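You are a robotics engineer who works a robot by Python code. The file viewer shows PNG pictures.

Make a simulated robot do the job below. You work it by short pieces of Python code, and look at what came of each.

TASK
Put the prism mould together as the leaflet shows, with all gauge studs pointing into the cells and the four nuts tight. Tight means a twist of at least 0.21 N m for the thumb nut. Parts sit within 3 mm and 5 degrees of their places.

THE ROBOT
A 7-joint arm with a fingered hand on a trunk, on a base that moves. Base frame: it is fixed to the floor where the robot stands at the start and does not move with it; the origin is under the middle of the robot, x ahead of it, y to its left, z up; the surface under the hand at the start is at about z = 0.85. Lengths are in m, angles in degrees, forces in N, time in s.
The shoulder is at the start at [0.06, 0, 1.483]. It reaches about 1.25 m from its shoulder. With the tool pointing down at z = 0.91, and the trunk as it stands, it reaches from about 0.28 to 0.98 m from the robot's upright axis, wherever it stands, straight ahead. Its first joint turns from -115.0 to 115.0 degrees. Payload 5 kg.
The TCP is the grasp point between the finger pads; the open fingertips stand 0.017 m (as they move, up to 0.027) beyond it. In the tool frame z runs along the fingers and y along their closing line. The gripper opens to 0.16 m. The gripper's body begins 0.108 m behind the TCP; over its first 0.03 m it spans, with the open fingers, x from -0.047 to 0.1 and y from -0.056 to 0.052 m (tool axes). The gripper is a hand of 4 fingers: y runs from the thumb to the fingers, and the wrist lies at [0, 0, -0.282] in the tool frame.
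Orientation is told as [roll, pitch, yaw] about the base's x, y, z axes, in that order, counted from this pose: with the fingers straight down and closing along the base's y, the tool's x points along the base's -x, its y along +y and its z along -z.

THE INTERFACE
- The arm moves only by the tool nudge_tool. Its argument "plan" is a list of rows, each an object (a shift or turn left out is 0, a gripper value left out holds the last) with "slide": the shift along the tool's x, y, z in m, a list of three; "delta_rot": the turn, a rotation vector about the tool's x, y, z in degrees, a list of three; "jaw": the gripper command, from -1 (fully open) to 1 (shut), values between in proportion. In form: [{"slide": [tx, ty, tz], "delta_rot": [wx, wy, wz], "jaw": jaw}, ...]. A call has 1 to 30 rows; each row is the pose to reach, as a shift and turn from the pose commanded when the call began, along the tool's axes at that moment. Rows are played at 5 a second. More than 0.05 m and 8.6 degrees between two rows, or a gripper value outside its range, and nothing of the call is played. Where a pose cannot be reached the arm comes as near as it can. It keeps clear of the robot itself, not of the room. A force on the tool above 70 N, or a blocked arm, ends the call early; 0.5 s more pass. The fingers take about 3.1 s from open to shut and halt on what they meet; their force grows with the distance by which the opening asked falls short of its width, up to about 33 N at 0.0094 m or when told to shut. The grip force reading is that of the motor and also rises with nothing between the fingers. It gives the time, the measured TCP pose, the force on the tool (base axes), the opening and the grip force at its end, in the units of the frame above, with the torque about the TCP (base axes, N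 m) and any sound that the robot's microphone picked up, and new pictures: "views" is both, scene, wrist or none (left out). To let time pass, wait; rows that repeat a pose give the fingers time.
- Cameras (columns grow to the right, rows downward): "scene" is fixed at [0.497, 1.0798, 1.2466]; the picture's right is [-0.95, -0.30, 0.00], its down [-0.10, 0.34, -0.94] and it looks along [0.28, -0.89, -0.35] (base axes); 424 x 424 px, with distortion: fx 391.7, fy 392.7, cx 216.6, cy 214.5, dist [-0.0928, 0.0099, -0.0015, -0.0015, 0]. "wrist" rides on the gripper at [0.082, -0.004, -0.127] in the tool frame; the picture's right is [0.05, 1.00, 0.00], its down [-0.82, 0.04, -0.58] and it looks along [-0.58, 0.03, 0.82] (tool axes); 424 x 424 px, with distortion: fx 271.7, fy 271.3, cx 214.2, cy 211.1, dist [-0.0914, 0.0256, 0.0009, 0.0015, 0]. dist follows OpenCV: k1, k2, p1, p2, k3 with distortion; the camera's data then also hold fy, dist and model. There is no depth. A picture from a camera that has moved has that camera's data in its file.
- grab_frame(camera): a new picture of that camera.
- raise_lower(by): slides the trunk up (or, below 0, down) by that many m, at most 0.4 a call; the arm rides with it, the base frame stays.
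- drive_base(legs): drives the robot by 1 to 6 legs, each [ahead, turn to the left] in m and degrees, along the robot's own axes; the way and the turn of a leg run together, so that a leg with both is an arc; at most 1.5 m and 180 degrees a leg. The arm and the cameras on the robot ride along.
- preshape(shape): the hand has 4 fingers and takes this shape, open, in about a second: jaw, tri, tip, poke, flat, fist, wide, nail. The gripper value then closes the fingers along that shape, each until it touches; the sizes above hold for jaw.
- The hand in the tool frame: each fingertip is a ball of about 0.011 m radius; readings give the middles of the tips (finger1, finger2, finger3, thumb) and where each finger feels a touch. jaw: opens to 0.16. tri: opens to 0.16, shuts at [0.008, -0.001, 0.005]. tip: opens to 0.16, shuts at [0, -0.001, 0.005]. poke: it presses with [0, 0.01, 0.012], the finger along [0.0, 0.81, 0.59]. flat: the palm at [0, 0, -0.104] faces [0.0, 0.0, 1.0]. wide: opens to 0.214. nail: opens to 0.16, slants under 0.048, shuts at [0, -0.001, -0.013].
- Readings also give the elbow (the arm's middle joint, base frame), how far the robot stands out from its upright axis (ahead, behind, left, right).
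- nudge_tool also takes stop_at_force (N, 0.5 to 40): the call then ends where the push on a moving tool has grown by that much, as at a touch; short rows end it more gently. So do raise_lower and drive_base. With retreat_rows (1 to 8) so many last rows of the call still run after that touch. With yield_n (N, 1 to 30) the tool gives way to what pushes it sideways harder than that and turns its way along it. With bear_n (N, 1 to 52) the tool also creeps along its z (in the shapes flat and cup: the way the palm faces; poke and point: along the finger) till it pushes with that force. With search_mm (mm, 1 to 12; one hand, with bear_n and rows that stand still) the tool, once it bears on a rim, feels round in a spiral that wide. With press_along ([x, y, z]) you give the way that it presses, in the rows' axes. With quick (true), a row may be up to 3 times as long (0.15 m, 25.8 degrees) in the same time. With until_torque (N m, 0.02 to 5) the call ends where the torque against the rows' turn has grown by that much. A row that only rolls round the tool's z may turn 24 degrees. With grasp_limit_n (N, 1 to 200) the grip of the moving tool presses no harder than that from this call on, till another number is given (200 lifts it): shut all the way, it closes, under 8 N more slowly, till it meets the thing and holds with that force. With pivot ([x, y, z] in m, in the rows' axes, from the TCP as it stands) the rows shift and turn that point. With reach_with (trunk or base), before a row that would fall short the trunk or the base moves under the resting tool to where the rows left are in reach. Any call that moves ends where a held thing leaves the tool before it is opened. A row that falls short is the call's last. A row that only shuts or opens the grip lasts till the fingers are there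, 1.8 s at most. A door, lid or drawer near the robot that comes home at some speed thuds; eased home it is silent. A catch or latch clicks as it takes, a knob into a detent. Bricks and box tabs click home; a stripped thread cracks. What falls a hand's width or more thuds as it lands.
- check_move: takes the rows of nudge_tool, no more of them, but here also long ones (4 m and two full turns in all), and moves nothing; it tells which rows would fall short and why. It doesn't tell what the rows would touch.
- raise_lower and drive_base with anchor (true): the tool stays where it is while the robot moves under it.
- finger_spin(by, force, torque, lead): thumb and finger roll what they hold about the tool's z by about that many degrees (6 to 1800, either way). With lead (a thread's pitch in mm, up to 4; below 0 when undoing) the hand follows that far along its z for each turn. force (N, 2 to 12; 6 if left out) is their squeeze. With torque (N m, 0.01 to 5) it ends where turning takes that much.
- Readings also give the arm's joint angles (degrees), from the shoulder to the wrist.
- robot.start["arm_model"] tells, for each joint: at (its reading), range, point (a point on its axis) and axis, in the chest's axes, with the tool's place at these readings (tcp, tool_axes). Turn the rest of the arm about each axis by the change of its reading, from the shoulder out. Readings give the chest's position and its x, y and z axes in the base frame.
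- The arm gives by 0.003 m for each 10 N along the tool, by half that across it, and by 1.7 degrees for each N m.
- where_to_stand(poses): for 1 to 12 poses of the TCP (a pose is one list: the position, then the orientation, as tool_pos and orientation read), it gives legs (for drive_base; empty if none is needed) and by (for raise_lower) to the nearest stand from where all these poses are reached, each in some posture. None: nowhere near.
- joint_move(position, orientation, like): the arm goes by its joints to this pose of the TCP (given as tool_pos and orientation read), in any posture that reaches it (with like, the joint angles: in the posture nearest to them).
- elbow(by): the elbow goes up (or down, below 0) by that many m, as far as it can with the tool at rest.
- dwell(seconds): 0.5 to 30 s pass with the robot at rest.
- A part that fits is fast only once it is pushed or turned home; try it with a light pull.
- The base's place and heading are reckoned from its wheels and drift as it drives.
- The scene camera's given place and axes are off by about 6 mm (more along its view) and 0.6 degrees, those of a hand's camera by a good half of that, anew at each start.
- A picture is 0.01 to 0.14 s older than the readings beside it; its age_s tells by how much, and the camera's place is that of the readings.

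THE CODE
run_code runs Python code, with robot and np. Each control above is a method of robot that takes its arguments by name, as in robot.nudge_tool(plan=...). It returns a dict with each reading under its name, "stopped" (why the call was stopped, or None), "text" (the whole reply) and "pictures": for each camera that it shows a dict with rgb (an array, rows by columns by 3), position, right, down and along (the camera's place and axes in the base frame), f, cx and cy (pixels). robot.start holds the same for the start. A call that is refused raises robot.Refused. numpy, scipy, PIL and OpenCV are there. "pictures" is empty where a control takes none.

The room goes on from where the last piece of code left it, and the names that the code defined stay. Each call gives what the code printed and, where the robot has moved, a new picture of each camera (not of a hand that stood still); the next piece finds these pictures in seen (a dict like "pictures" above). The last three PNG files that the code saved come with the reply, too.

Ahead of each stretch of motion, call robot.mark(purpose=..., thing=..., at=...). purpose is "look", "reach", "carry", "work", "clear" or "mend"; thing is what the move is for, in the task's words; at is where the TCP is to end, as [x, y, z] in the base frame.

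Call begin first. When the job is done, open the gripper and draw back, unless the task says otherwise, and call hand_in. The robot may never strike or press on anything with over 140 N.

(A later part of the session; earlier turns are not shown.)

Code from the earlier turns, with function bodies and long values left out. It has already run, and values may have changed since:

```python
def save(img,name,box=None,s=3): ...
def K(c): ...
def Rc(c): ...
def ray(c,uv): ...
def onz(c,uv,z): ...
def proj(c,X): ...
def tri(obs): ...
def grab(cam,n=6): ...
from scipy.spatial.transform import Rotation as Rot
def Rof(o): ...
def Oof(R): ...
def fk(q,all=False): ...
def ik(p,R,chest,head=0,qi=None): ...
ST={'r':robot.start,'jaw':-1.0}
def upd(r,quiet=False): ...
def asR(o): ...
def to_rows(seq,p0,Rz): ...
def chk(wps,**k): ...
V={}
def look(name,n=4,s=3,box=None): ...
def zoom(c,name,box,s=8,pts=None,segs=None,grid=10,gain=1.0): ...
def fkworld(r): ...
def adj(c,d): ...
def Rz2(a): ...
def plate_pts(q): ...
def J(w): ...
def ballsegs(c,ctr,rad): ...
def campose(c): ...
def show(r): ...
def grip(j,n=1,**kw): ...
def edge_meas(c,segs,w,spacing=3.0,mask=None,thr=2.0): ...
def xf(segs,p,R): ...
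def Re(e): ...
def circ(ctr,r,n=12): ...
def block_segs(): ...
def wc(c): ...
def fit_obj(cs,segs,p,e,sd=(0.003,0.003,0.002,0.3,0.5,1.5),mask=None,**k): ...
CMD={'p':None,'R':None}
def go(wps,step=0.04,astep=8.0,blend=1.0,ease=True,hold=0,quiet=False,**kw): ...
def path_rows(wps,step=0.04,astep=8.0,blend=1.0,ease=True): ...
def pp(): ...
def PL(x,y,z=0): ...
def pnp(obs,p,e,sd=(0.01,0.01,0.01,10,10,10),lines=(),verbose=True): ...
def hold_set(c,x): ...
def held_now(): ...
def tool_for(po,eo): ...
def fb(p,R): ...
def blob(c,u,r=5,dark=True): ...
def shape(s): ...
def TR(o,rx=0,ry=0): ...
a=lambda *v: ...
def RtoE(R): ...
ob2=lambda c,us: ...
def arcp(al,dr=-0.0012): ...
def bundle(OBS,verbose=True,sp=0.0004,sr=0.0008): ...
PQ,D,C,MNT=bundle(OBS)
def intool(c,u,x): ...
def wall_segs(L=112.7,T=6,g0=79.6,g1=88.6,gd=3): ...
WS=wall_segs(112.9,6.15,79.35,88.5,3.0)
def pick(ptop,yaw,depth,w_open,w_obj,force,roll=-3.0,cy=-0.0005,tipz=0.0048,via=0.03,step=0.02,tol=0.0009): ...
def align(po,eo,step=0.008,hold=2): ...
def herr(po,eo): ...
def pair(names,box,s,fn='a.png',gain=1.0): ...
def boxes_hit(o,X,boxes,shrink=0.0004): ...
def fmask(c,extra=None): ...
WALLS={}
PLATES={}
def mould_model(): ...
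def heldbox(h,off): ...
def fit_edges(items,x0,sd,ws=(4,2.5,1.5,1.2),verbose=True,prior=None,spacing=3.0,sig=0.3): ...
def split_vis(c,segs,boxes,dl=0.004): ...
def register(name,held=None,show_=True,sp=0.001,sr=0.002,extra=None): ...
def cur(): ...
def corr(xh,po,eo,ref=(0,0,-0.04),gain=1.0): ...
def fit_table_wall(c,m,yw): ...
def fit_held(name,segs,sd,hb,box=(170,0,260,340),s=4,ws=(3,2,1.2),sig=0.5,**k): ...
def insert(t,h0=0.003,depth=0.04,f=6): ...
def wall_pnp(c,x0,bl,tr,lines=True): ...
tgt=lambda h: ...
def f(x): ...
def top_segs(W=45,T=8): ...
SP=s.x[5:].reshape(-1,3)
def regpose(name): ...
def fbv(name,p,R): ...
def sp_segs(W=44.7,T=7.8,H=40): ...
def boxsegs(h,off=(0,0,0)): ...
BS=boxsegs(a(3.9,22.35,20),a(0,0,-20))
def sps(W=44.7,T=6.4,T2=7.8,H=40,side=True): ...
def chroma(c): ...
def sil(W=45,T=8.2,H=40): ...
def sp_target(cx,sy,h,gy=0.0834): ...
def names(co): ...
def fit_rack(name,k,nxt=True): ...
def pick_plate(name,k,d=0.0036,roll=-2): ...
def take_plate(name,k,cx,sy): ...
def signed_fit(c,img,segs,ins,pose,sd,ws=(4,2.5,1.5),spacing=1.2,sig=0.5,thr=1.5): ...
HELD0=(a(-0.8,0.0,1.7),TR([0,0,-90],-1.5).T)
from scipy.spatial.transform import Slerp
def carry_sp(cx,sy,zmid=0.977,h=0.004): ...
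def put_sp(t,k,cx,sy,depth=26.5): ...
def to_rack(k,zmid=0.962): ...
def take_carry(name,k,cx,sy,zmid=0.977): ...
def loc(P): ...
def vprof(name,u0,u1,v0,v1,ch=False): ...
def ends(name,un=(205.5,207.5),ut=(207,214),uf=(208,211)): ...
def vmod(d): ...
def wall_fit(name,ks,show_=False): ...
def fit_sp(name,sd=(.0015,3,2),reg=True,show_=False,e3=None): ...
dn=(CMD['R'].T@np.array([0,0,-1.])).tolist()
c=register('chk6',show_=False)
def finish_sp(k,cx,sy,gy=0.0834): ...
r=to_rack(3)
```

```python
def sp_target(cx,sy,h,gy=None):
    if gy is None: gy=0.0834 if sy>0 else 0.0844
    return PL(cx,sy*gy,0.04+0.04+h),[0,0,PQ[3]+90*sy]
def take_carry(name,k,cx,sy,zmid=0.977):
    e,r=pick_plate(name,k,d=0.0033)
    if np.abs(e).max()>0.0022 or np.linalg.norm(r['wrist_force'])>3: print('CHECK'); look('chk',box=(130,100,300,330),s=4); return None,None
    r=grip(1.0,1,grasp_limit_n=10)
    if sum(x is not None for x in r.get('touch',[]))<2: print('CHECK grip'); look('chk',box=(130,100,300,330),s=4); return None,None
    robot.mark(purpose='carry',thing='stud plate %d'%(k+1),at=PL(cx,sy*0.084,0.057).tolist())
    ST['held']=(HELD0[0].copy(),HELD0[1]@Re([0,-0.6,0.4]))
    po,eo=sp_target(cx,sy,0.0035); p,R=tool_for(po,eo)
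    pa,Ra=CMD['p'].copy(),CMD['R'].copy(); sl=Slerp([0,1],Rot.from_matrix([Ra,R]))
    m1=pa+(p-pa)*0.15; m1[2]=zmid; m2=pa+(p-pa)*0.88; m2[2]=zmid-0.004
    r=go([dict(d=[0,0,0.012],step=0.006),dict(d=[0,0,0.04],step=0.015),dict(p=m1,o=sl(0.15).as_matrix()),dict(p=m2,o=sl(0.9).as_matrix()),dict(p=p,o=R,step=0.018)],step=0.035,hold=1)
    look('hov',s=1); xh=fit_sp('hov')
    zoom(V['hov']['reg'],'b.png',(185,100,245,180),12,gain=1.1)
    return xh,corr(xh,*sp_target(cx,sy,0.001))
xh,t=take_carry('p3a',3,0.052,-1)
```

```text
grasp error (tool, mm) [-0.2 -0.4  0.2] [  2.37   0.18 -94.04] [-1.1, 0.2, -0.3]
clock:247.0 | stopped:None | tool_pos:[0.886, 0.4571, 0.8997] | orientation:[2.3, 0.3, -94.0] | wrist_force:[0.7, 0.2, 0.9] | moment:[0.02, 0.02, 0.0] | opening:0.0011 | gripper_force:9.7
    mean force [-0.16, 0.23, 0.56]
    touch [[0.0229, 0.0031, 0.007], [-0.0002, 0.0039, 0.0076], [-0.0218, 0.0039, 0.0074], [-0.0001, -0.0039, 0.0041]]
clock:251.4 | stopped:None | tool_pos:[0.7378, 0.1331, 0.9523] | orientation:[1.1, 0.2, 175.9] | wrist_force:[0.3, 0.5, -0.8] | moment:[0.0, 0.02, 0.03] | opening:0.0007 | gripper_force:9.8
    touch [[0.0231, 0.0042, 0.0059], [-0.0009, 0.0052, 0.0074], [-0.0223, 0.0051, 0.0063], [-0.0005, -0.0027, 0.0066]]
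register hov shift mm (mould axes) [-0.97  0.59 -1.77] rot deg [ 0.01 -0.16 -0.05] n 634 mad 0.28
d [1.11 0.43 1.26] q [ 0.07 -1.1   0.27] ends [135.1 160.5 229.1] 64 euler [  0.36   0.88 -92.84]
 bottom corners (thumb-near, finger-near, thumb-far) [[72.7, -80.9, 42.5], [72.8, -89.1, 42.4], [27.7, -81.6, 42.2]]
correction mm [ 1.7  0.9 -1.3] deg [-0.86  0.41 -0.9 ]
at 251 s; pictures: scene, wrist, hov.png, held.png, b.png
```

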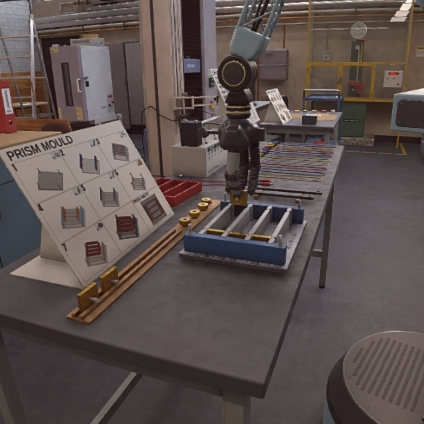

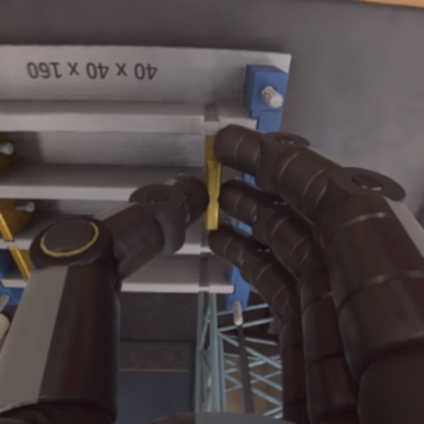

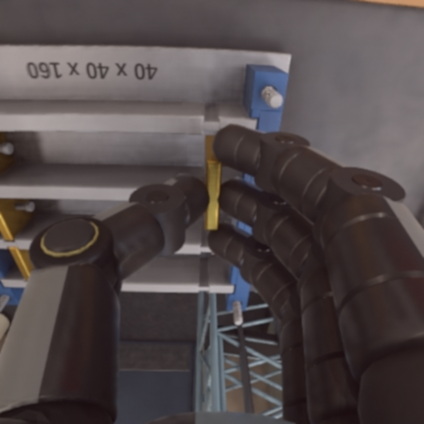

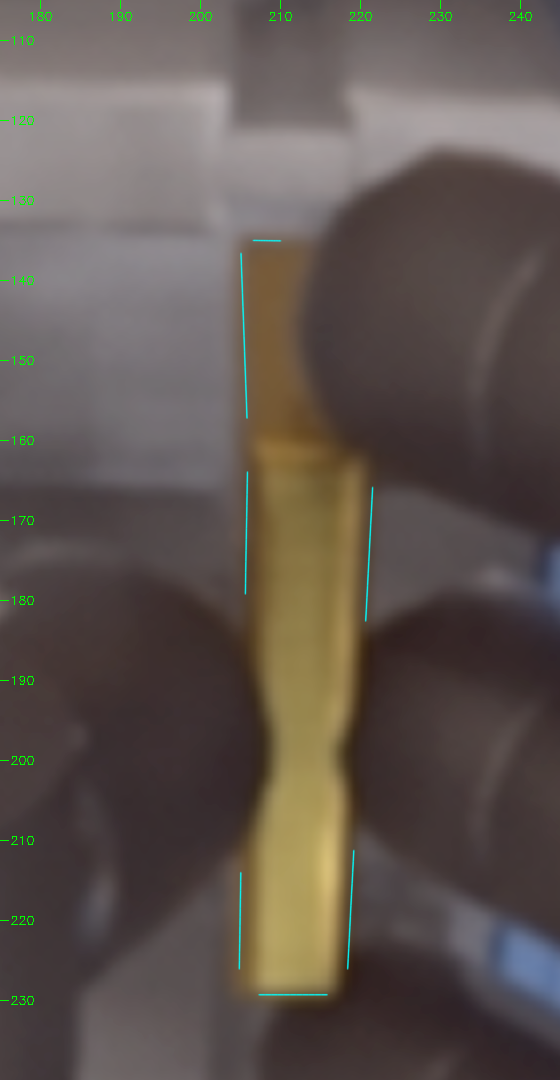

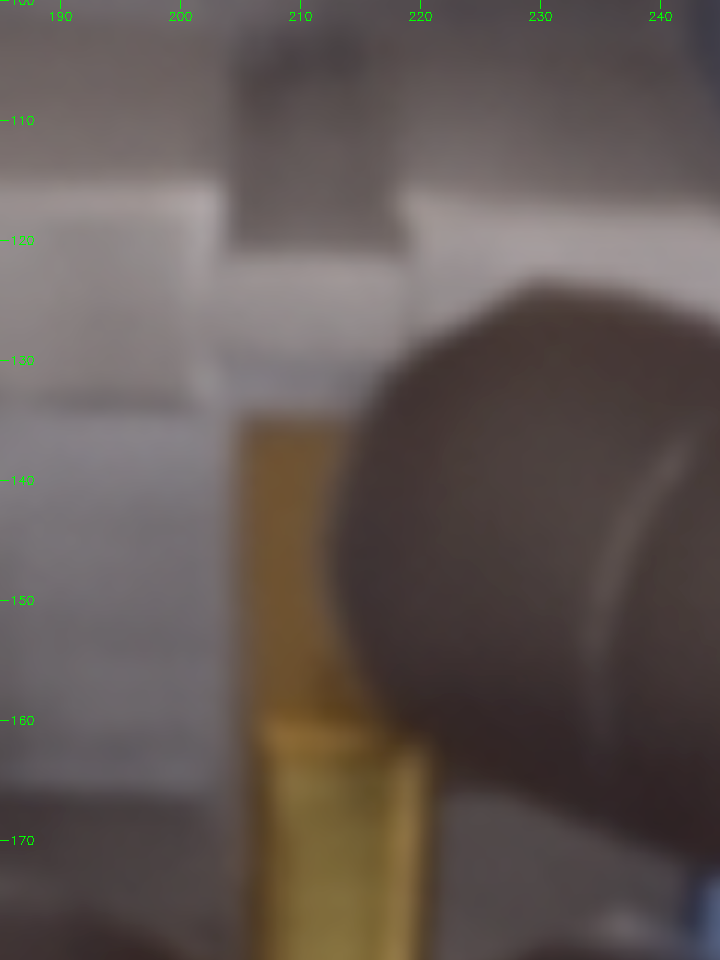

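```python
c=V['hov']['reg']
for uv in [(203.4,121),(219.2,121.3),(210,121.1),(208,130.5),(195,115.4),(195,134.3)]: print(uv,loc(onz(c,uv,PQ[2]+0.04)))
for h in (2.5,4.7): print(h,loc(onz(c,(205,135.1),PQ[2]+0.04+h/1000)))
zoom(c,'a.png',(180,225,240,305),10,gain=1.1)
sc=dict(C['S']); sc['rgb']=grab('scene',12)['rgb']
segs=list(xf(BS,xh[:3],Re(xh[3:])))
for k in (2,3): segs+=list(xf(WS,*WALLS[k]))
zoom(sc,'sc.png',(215,180,265,220),18,gain=1.3,segs=segs)
```

```text
(203.4, 121) [ 80.9 -79.6  40. ]
(219.2, 121.3) [ 81.1 -89.6  40. ]
(210, 121.1) [ 81.  -83.8  40. ]
(208, 130.5) [ 74.9 -82.7  40. ]
(195, 115.4) [ 84.2 -74.3  40. ]
(195, 134.3) [ 72.  -74.4  40. ]
2.5 [ 72.6 -80.9  42.5]
4.7 [ 73.3 -80.9  44.7]
at 251 s; pictures: a.png, sc.png
```

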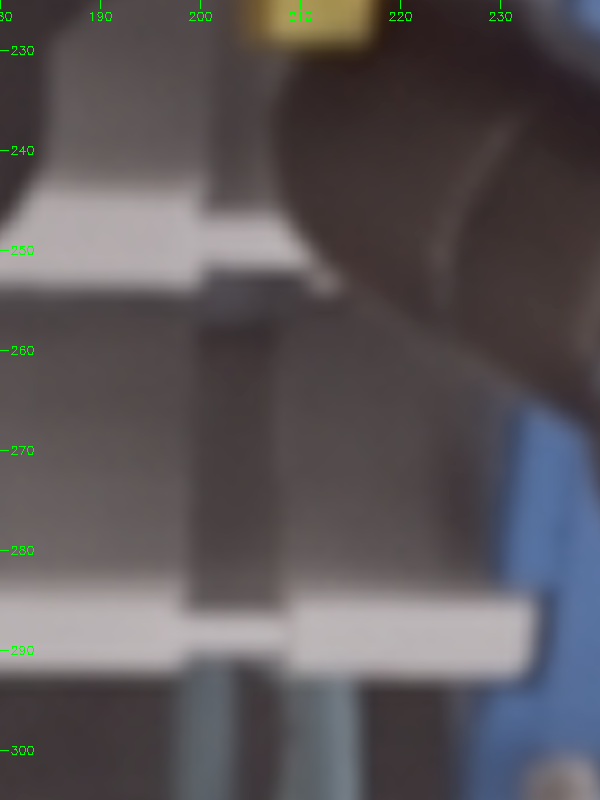

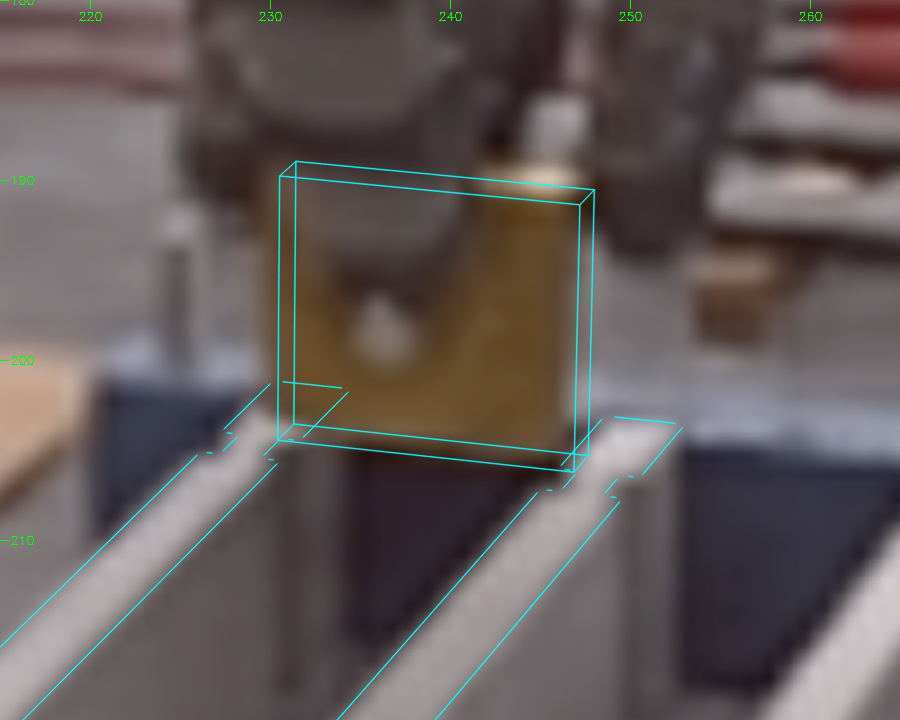

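```python
def put_sp(xh,k,cx,sy,gyn,gyf,dx,zend=0.9245):
    # gyn,gyf: groove centres (mm, |y|) at the near and far wall; dx: shift along the mould's x (mm)
    ctrb=loc(xh[:3]+Re(xh[3:])@a(0,0,-40))/1000
    yaw=np.degrees(np.arctan2(sy*(gyn-gyf),-sy*45.)); yaw=(yaw+90)%180-90
    po=PL(ctrb[0]+dx/1000,sy*(gyn+gyf)/2000,0.0795); eo=[0,0,PQ[3]+90*sy+yaw]
    t=corr(xh,po,eo)
    r=go([dict(p=t['p'],o=t['o'],n=3),dict(d=a(0,0,-2),step=0.002),dict(d=a(0,0,-5),step=0.0025),dict(p=np.r_[t['p'][:2],zend],step=0.005)],stop_at_force=3.0)
    if r['stopped'] and CMD['p'][2]>0.93:
        z0=CMD['p'][2]; dn=(CMD['R'].T@np.array([0,0,-1.])).tolist()
        r=go([dict(d=Rz2(PQ[3])@a(-sy*1.3,0,0),n=6)],ease=False,hold=2,bear_n=1.5,press_along=dn)
        print('sank',z0-CMD['p'][2])
        if z0-CMD['p'][2]<0.0025: look('chk',s=1); fit_sp('chk'); zoom(V['chk']['reg'],'b.png',(185,100,245,180),12,gain=1.1); return False
        r=go([dict(p=np.r_[CMD['p'][:2],zend],step=0.005)],stop_at_force=4)
        if r['stopped'] and CMD['p'][2]>0.93: look('chk',s=3); return False
    finish_sp(k,cx,sy,(gyn+gyf)/2000); return True
put_sp(xh,3,0.052,-1,84.6,84.8,0.4)
```

```text
correction mm [ 0.4  0.6 -2.8] deg [-0.86  0.41 -0.65]
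clock:253.9 | stopped:None | tool_pos:[0.7386, 0.1361, 0.9241] | orientation:[1.8, -0.3, 175.0] | wrist_force:[0.5, -1.2, -0.9] | moment:[-0.01, 0.01, -0.03] | opening:0.0007 | gripper_force:10.3
    touch [[0.0222, 0.0047, 0.0071], [-0.0002, 0.0054, 0.0068], [-0.0229, 0.0062, 0.0062], [0.0, -0.003, 0.0048]]
clock:255.9 | stopped:None | tool_pos:[0.7387, 0.1363, 0.9241] | orientation:[1.8, -0.3, 174.9] | wrist_force:[0.8, -0.3, 0.1] | moment:[0.03, 0.01, 0.02] | opening:0.0182 | gripper_force:0.1
    mean force [-0.04, -0.09, -0.3]
register seat shift mm (mould axes) [-0.72  0.28 -0.53] rot deg [-0.01 -0.13 -0.09] n 591 mad 0.32
at 256 s; pictures: scene, wrist, seat.png, a.png
```

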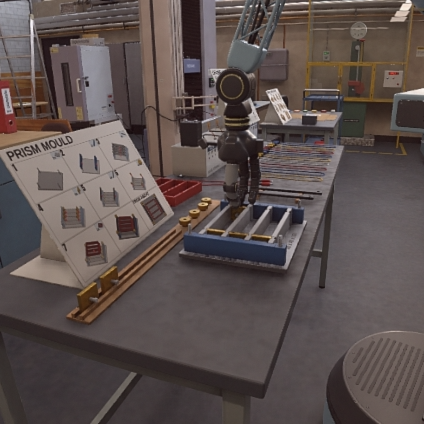

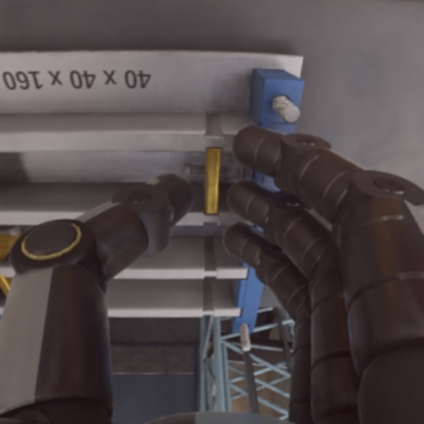

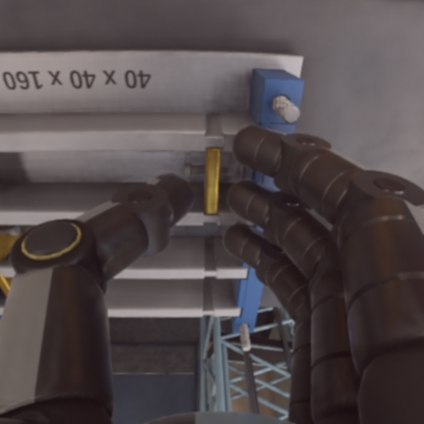

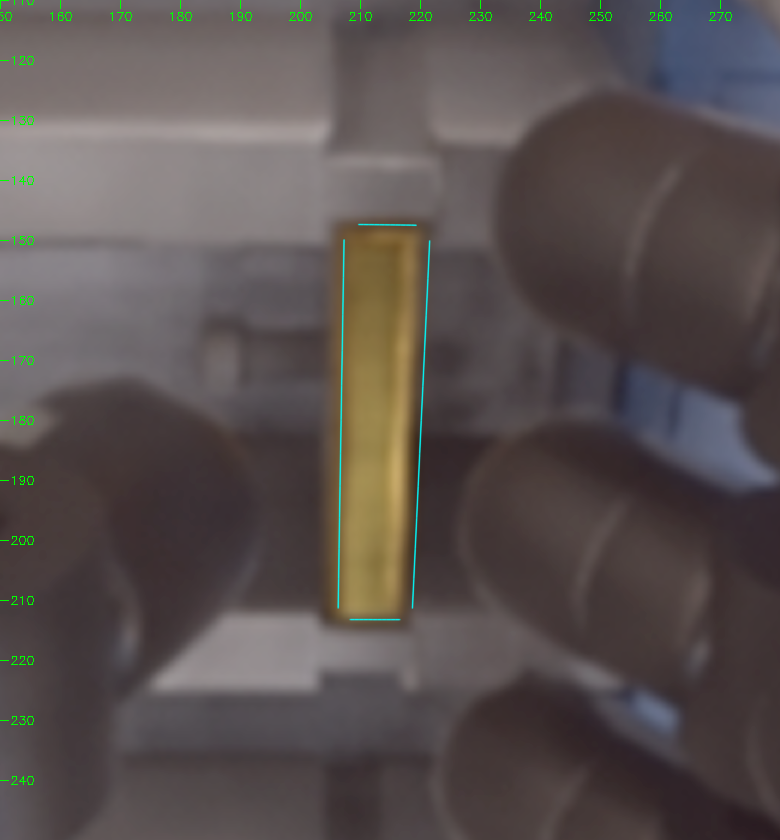

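```python
c=V['seat']['reg']; V['seat3']=V['seat']
for uv in [(205,136),(222.8,136.3),(203,222),(218.8,222.5)]: print(uv,loc(onz(c,uv,PQ[2]+0.04)))
zoom(c,'g.png',(190,255,240,325),12,gain=1.1)
SP[4,:2]+=[-0.0008,-0.0005]; SP[5,:2]+=[-0.0008,-0.0005]
r=to_rack(4)
look('p4a',s=1)
fit_rack('p4a',4)
```

```text
(205, 136) [ 81.1 -79.3  40. ]
(222.8, 136.3) [ 81.1 -89.   40. ]
(203, 222) [ 22.6 -78.6  40. ]
(218.8, 222.5) [ 22.2 -89.1  40. ]
clock:259.9 | stopped:None | tool_pos:[0.8919, 0.5197, 0.9347] | orientation:[2.1, -0.1, -94.2] | wrist_force:[0.4, 0.0, 0.8] | moment:[-0.02, -0.02, 0.02] | opening:0.0182 | gripper_force:0.0
rack fit 4 [ 0.891   0.5211 -4.1   ] -> [ 0.8911  0.5212 -4.0679] score 67.6
at 260 s; pictures: scene, wrist, g.png, p4a.png, rack.png
```

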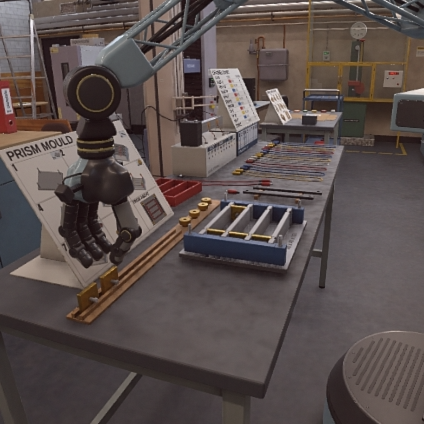

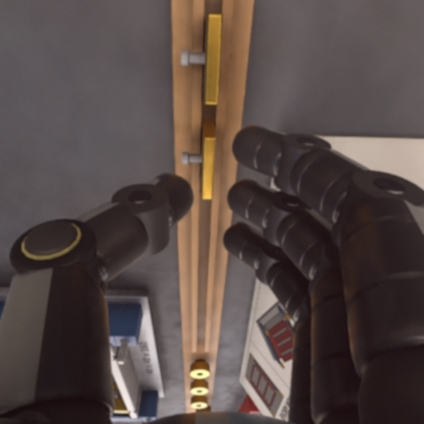

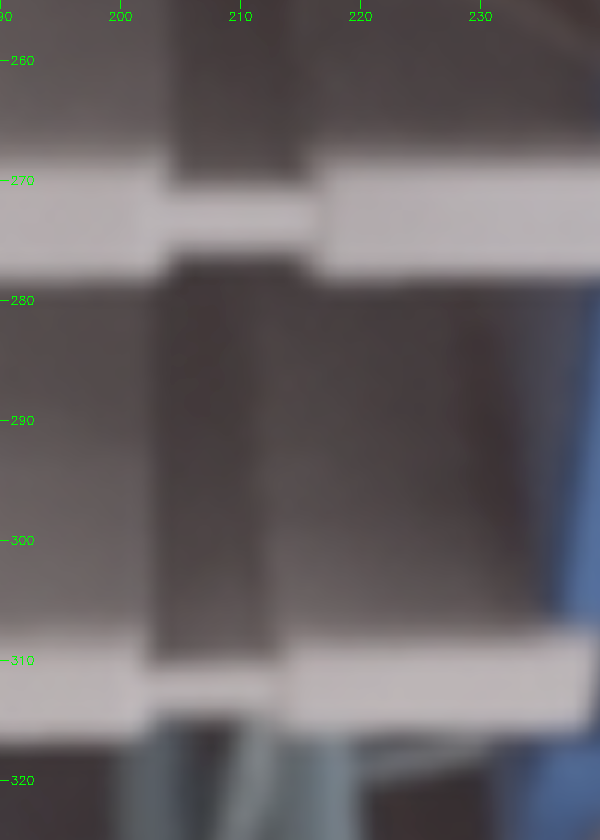

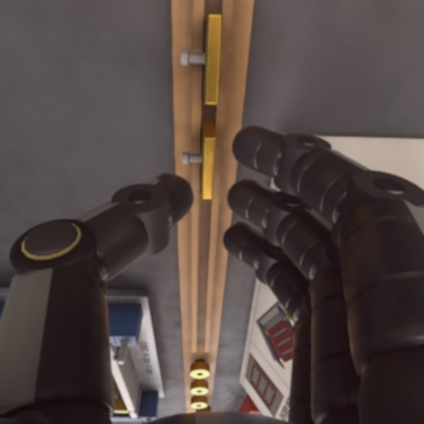

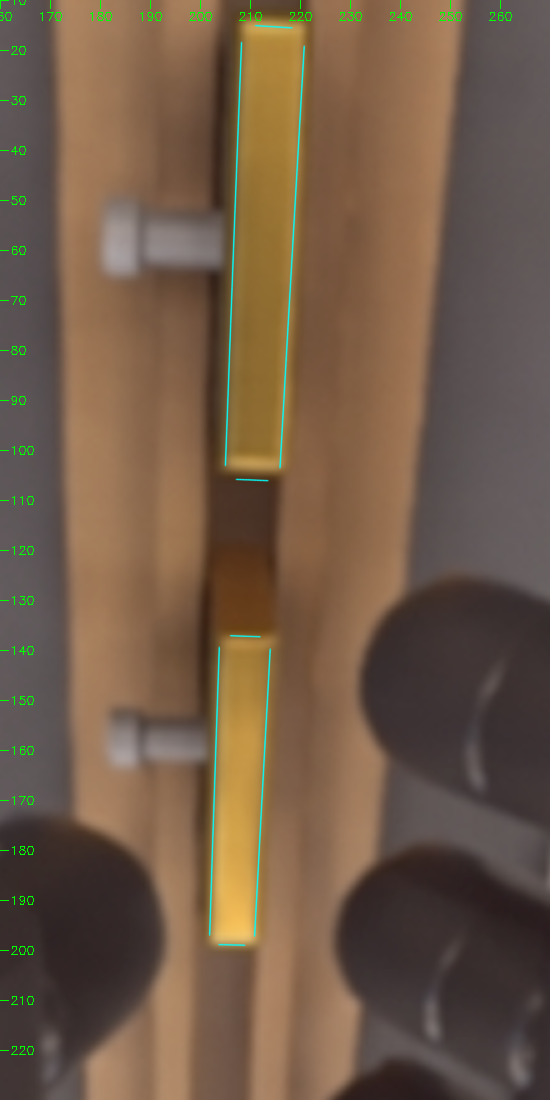

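```python
c=V['seat3']['reg']
for uv in [(203.8,270.3),(216,270.5),(210,276.5),(202.2,310),(213.3,310.2),(207,314.7)]: print(uv,loc(onz(c,uv,PQ[2]+0.04)))
xh,t=take_carry('p4a',4,0.0,-1)
c=V['hov']['reg']
```

```text
(203.8, 270.3) [-23.6 -79.4  40. ]
(216, 270.5) [-23.9 -88.8  40. ]
(210, 276.5) [-30.7 -84.3  40. ]
(202.2, 310) [-74.2 -78.3  40. ]
(213.3, 310.2) [-74.7 -88.   40. ]
(207, 314.7) [-81.3 -82.6  40. ]
grasp error (tool, mm) [0.7 1.8 0.4] [  1.87   0.18 -94.25] [0.1, -0.9, -0.5]
clock:262.9 | stopped:None | tool_pos:[0.8887, 0.5199, 0.8996] | orientation:[1.9, 0.1, -94.2] | wrist_force:[0.3, -0.1, -0.2] | moment:[0.01, 0.0, 0.0] | opening:0.0029 | gripper_force:9.9
    mean force [-0.09, 0.0, 0.25]
    touch [None, [0.0, 0.0046, 0.0071], [-0.0229, 0.0045, 0.0056], [0.0004, -0.0039, 0.0064]]
clock:267.3 | stopped:None | tool_pos:[0.6853, 0.1373, 0.9518] | orientation:[1.0, 0.2, 176.0] | wrist_force:[0.6, -0.2, -1.4] | moment:[0.0, 0.01, 0.0] | opening:0.0016 | gripper_force:9.9
    touch [[0.023, 0.0036, 0.0066], [0.0, 0.0043, 0.006], [-0.0219, 0.0046, 0.007], [0.0001, -0.0035, 0.0053]]
register hov shift mm (mould axes) [-0.75  1.4  -1.08] rot deg [-0.02  0.04 -0.1 ] n 662 mad 0.44
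d [-0.09 -0.5   0.23] q [-0.02 -1.41 -0.33] ends [135.5 160.2 229.1] 64 euler [ -0.2   -0.05 -93.88]
 bottom corners (thumb-near, finger-near, thumb-far) [[20.6, -80.1, 41.2], [20.6, -88.3, 41.3], [-24.4, -80.0, 41.4]]
correction mm [ 1.9 -0.2 -0.3] deg [ 0.04 -0.21  0.14]
at 267 s; pictures: scene, wrist, hov.png, held.png, b.png
```

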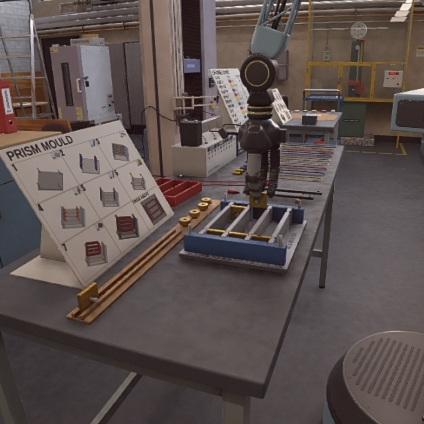

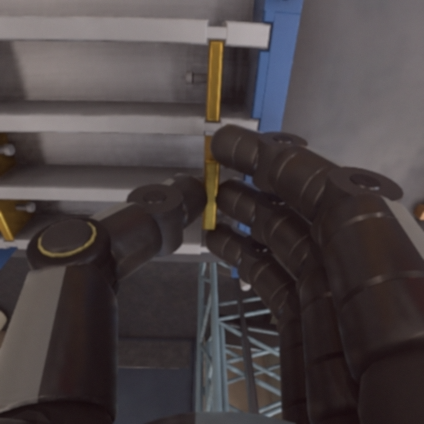

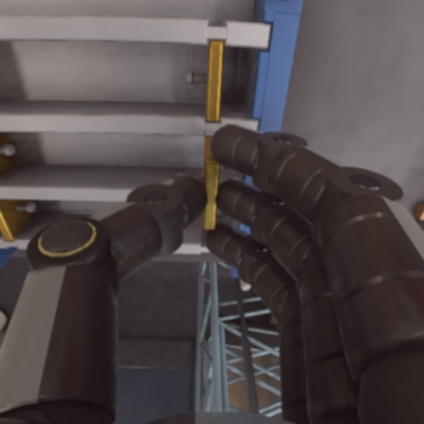

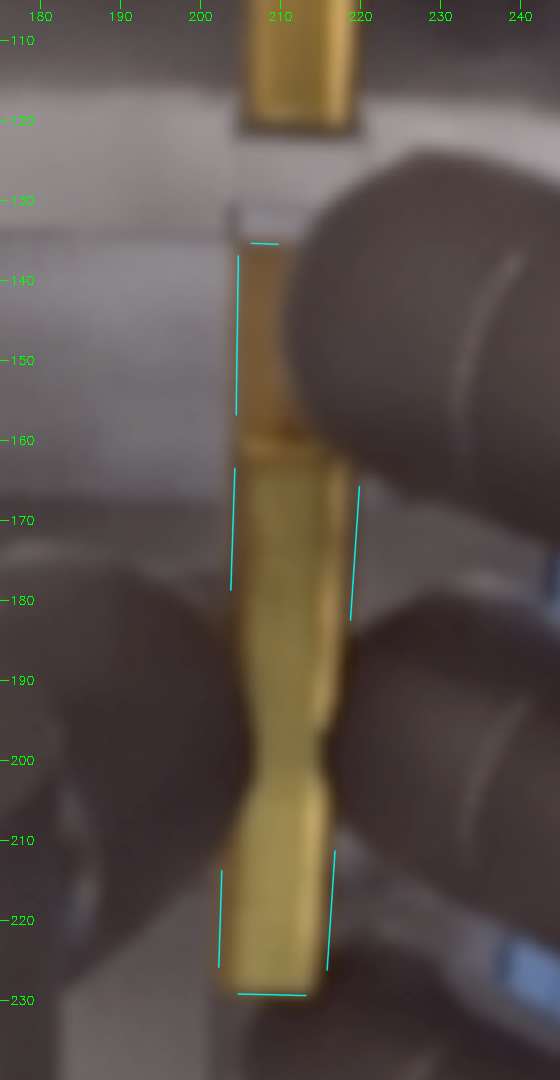

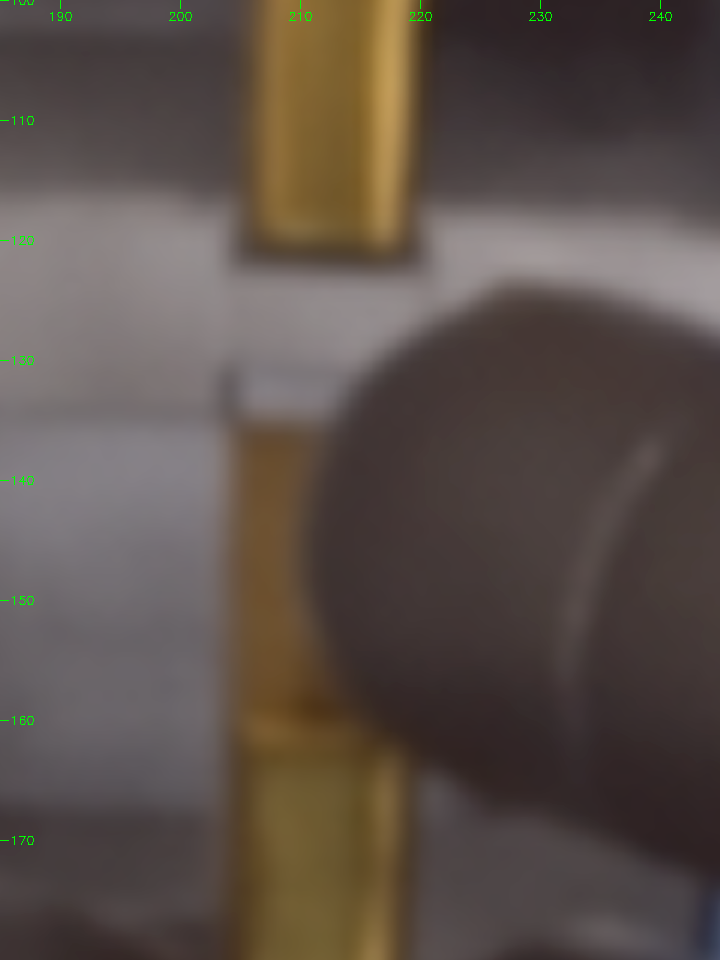

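```python
for uv in [(208,131.2),(203.3,132),(204,122),(220.3,122.3)]: print(uv,loc(onz(c,uv,PQ[2]+0.04)))
put_sp(xh,4,0.0,-1,84.5,84.3,0.9)
```

```text
(208, 131.2) [ 23.  -82.1  40. ]
(203.3, 132) [ 22.3 -79.2  40. ]
(204, 122) [ 28.8 -79.4  40. ]
(220.3, 122.3) [ 29.  -89.6  40. ]
correction mm [ 0.9 -0.2 -1.8] deg [ 0.04 -0.21 -0.12]
clock:269.8 | stopped:None | tool_pos:[0.6861, 0.1363, 0.9253] | orientation:[1.2, 0.2, 175.6] | wrist_force:[-0.2, 0.4, -1.6] | moment:[-0.01, 0.01, 0.0] | opening:0.0017 | gripper_force:9.7
    touch [[0.023, 0.004, 0.005], [-0.0005, 0.0035, 0.0058], [-0.0223, 0.0044, 0.0059], [0.0001, -0.0046, 0.0055]]
clock:271.6 | stopped:None | tool_pos:[0.6862, 0.1366, 0.9252] | orientation:[0.9, 0.2, 175.5] | wrist_force:[0.3, 0.3, 0.6] | moment:[-0.05, 0.01, -0.01] | opening:0.0188 | gripper_force:0.0
    mean force [-0.11, -0.16, -0.47]
register seat shift mm (mould axes) [-1.55  0.09 -0.9 ] rot deg [-0.04  0.06 -0.14] n 624 mad 0.33
at 272 s; pictures: scene, wrist, seat.png, a.png
```

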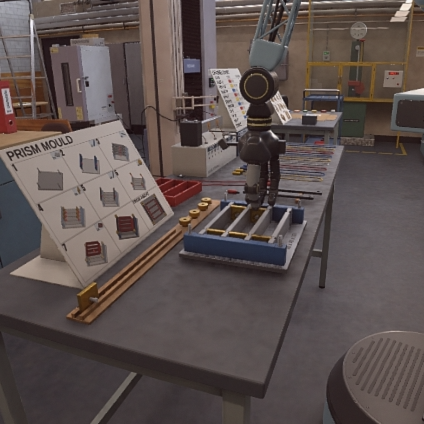

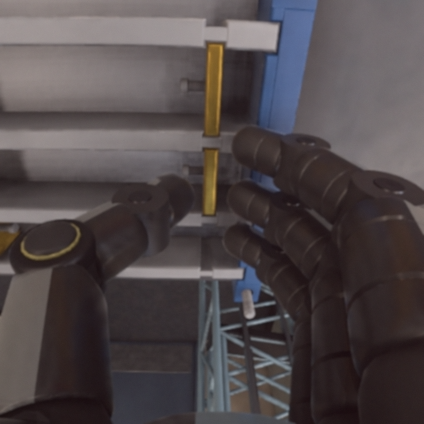

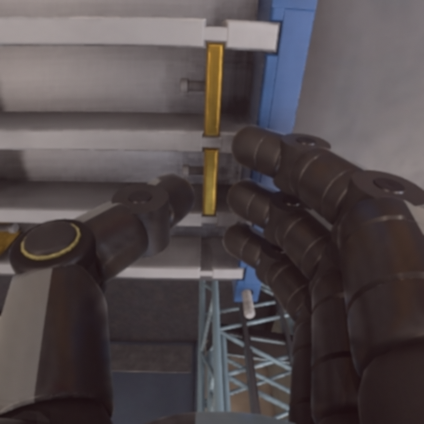

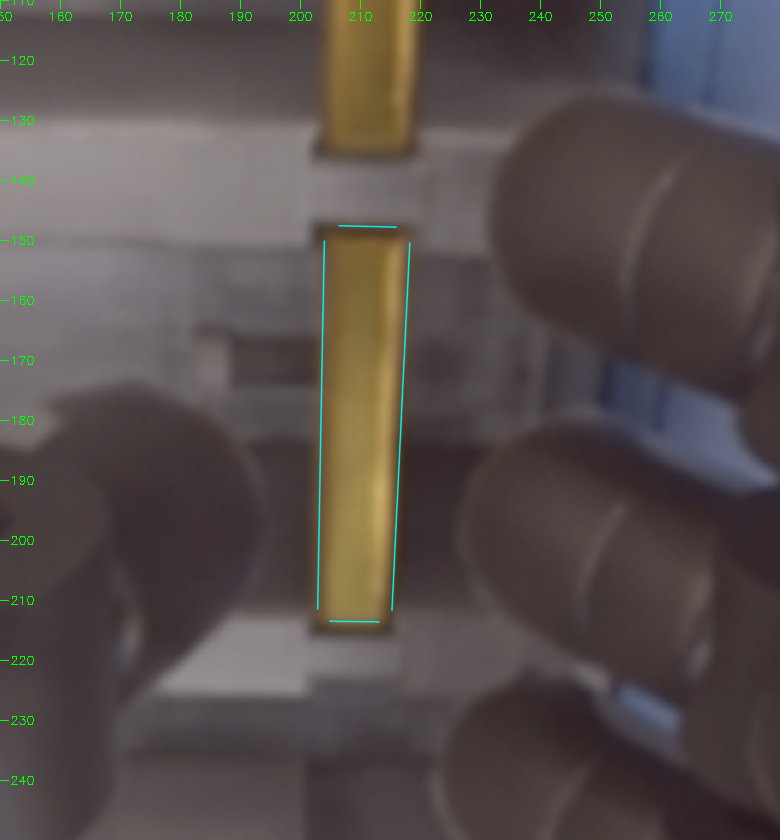

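```python
V['seat4']=V['seat']; zoom(V['seat4']['reg'],'g.png',(185,205,235,290),12,gain=1.1)
r=to_rack(5)
look('p5a',s=1)
fit_rack('p5a',5)
```

```text
clock:276.0 | stopped:None | tool_pos:[0.8956, 0.5848, 0.9345] | orientation:[2.0, 0.0, -94.5] | wrist_force:[-0.8, -0.8, -0.3] | moment:[-0.03, -0.02, -0.01] | opening:0.0189 | gripper_force:0.0
rack fit 5 [ 0.8956  0.5849 -4.1   ] -> [ 0.8942  0.5851 -4.0147] score 63.6
at 276 s; pictures: scene, wrist, g.png, p5a.png, rack.png
```

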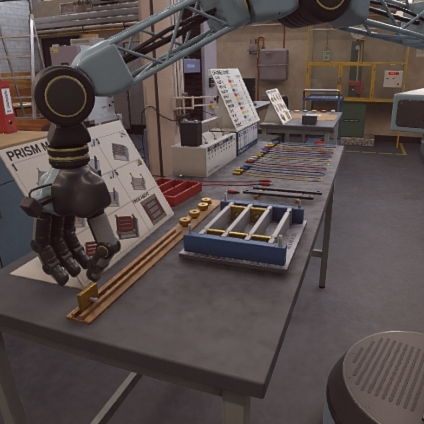

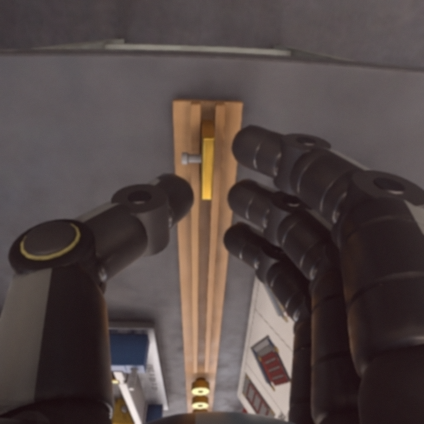

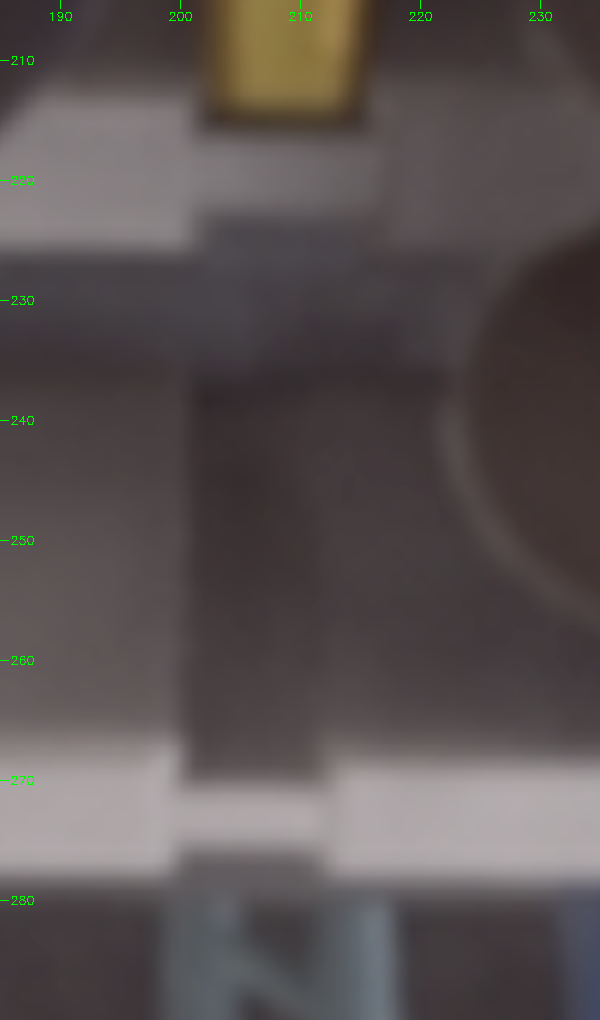

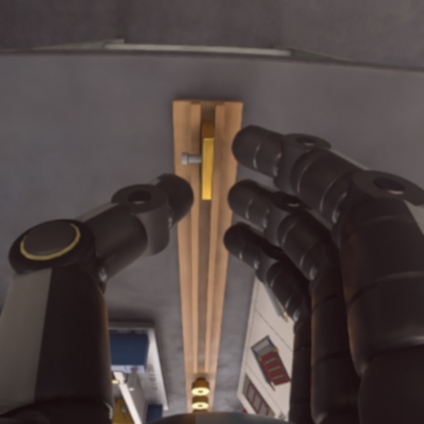

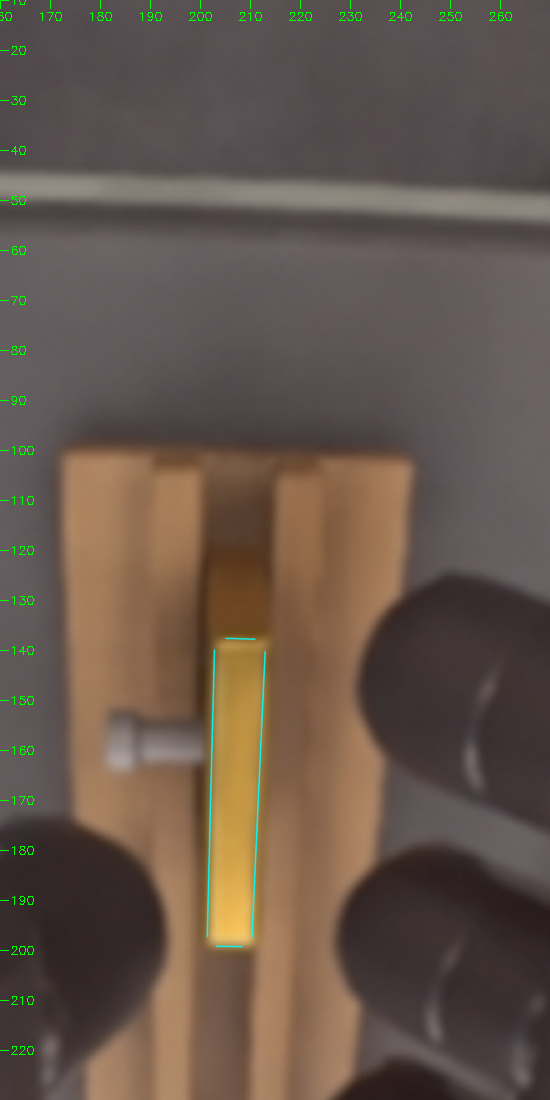

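```python
c=V['seat4']['reg']
for uv in [(201.3,223),(216.3,223.3),(200,270),(212.2,270.3),(206,275.8)]: print(uv,loc(onz(c,uv,PQ[2]+0.04)))
xh,t=take_carry('p5a',5,-0.052,-1)
c=V['hov']['reg']
```

```text
(201.3, 223) [-30.  -79.5  40. ]
(216.3, 223.3) [-30.1 -89.5  40. ]
(200, 270) [-74.8 -78.9  40. ]
(212.2, 270.3) [-75.1 -88.2  40. ]
(206, 275.8) [-81.3 -83.6  40. ]
grasp error (tool, mm) [ 2.  -0.8 -0. ] [  2.08  -0.43 -93.93] [0.3, 0.3, 0.1]
clock:278.8 | stopped:None | tool_pos:[0.8939, 0.5841, 0.9001] | orientation:[2.2, -0.3, -93.9] | wrist_force:[0.3, 0.5, 0.1] | moment:[0.02, 0.02, -0.03] | opening:0.0029 | gripper_force:10.1
    mean force [0.15, 0.06, 0.25]
    touch [[0.0233, 0.0032, 0.0066], [-0.0002, 0.0038, 0.0061], [-0.0222, 0.0031, 0.0057], [0.0002, -0.0051, 0.0056]]
clock:284.0 | stopped:None | tool_pos:[0.6356, 0.1413, 0.9515] | orientation:[1.0, 0.2, 176.0] | wrist_force:[1.1, -0.8, -1.0] | moment:[-0.01, -0.02, 0.02] | opening:0.0028 | gripper_force:10.0
    touch [[0.0244, 0.0036, 0.0051], [0.0003, 0.0032, 0.0058], [-0.021, 0.0047, 0.0064], [0.0007, -0.004, 0.0045]]
register hov shift mm (mould axes) [-1.49  0.84  0.57] rot deg [-0.07  0.07 -0.16] n 656 mad 0.43
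d [0.22 0.47 2.99] q [ 0.66 -1.08  0.97] ends [133.7 159.6 228. ] 64 euler [  1.15   0.87 -91.18]
 bottom corners (thumb-near, finger-near, thumb-far) [[-29.7, -77.6, 44.4], [-29.3, -85.8, 44.3], [-74.6, -79.6, 43.5]]
correction mm [-0.  -1.7 -2.9] deg [-0.82  1.18 -2.56]
at 284 s; pictures: scene, wrist, hov.png, held.png, b.png
```

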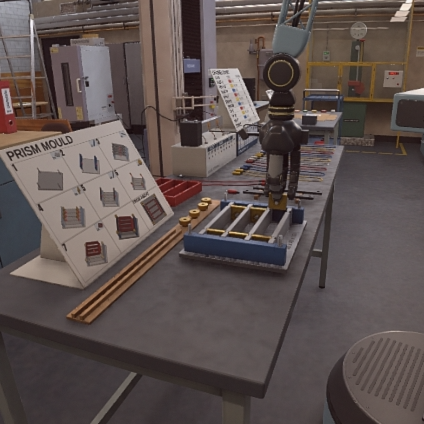

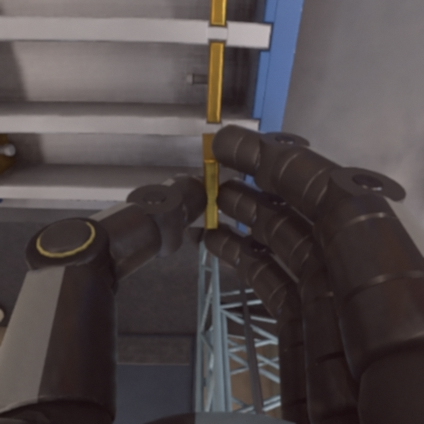

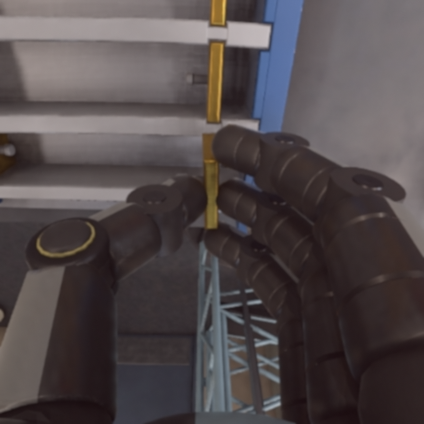

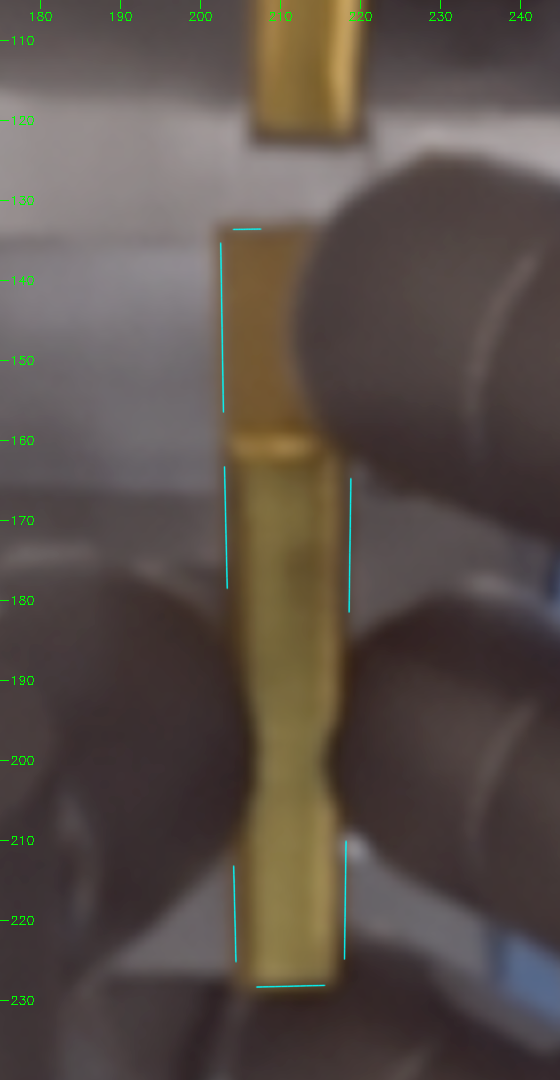

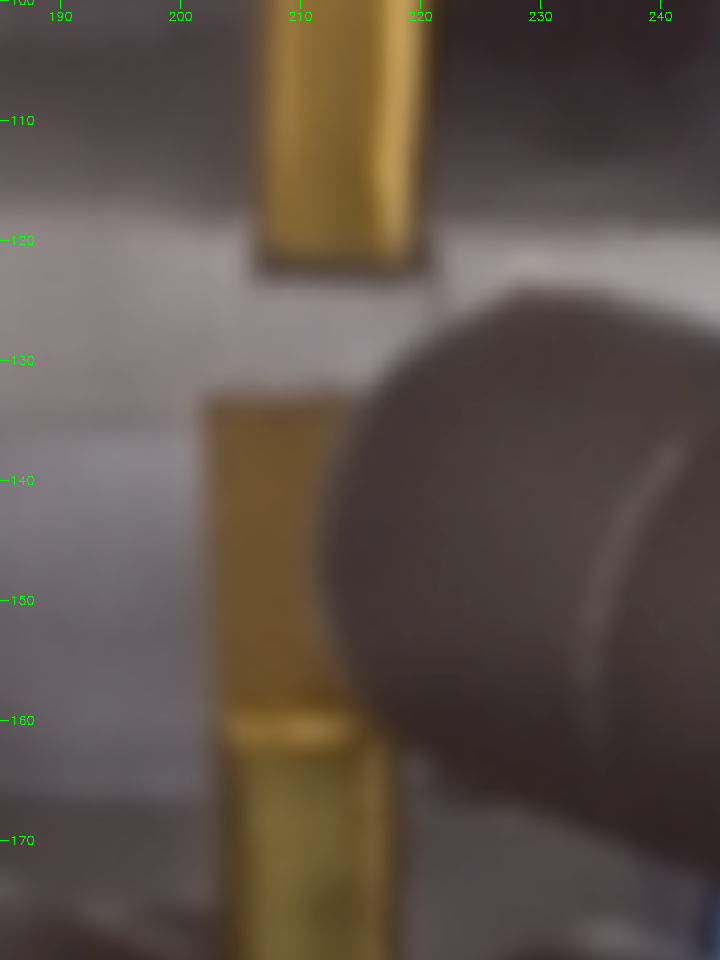

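```python
for uv in [(210,132.7),(205.8,123),(221.3,123.3)]: print(uv,loc(onz(c,uv,PQ[2]+0.04)))
fl=loc(onz(c,(210,132.7),PQ[2]+0.04))[0]
po=PL((fl-1.5-22.5)/1000,-0.0841,0.081); eo=[0,0,PQ[3]-90-1.0]
t=corr(xh,po,eo)
r=go([dict(p=t['p'],o=t['o'],n=3)],hold=1)
look('hov2',s=1); xh=fit_sp('hov2'); c=V['hov2']['reg']
zoom(c,'b.png',(185,100,245,180),12,gain=1.1)
```

```text
(210, 132.7) [-30.4 -82.5  40. ]
(205.8, 123) [-24.1 -79.5  40. ]
(221.3, 123.3) [-23.9 -89.4  40. ]
correction mm [-2.4 -1.4 -2.9] deg [-0.81  1.19 -3.56]
clock:285.5 | stopped:None | tool_pos:[0.6313, 0.1396, 0.9483] | orientation:[2.0, -1.0, 172.1] | wrist_force:[-0.2, 0.8, -1.3] | moment:[0.03, 0.03, 0.02] | opening:0.0028 | gripper_force:10.6
    touch [[0.024, 0.0025, 0.0055], [0.0002, 0.0043, 0.006], [-0.0212, 0.0054, 0.0059], [0.0014, -0.0043, 0.0048]]
register hov2 shift mm (mould axes) [0.21 0.42 0.86] rot deg [ 0.01  0.   -0.06] n 543 mad 0.34
d [0.18 0.61 2.82] q [ 0.74 -0.89  1.01] ends [133.6 159.6 228.1] 64 euler [ -0.1    0.24 -95.27]
 bottom corners (thumb-near, finger-near, thumb-far) [[-32.2, -81.0, 40.7], [-32.4, -89.2, 40.6], [-77.2, -79.8, 40.7]]
at 286 s; pictures: scene, wrist, hov2.png, held.png, b.png
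```

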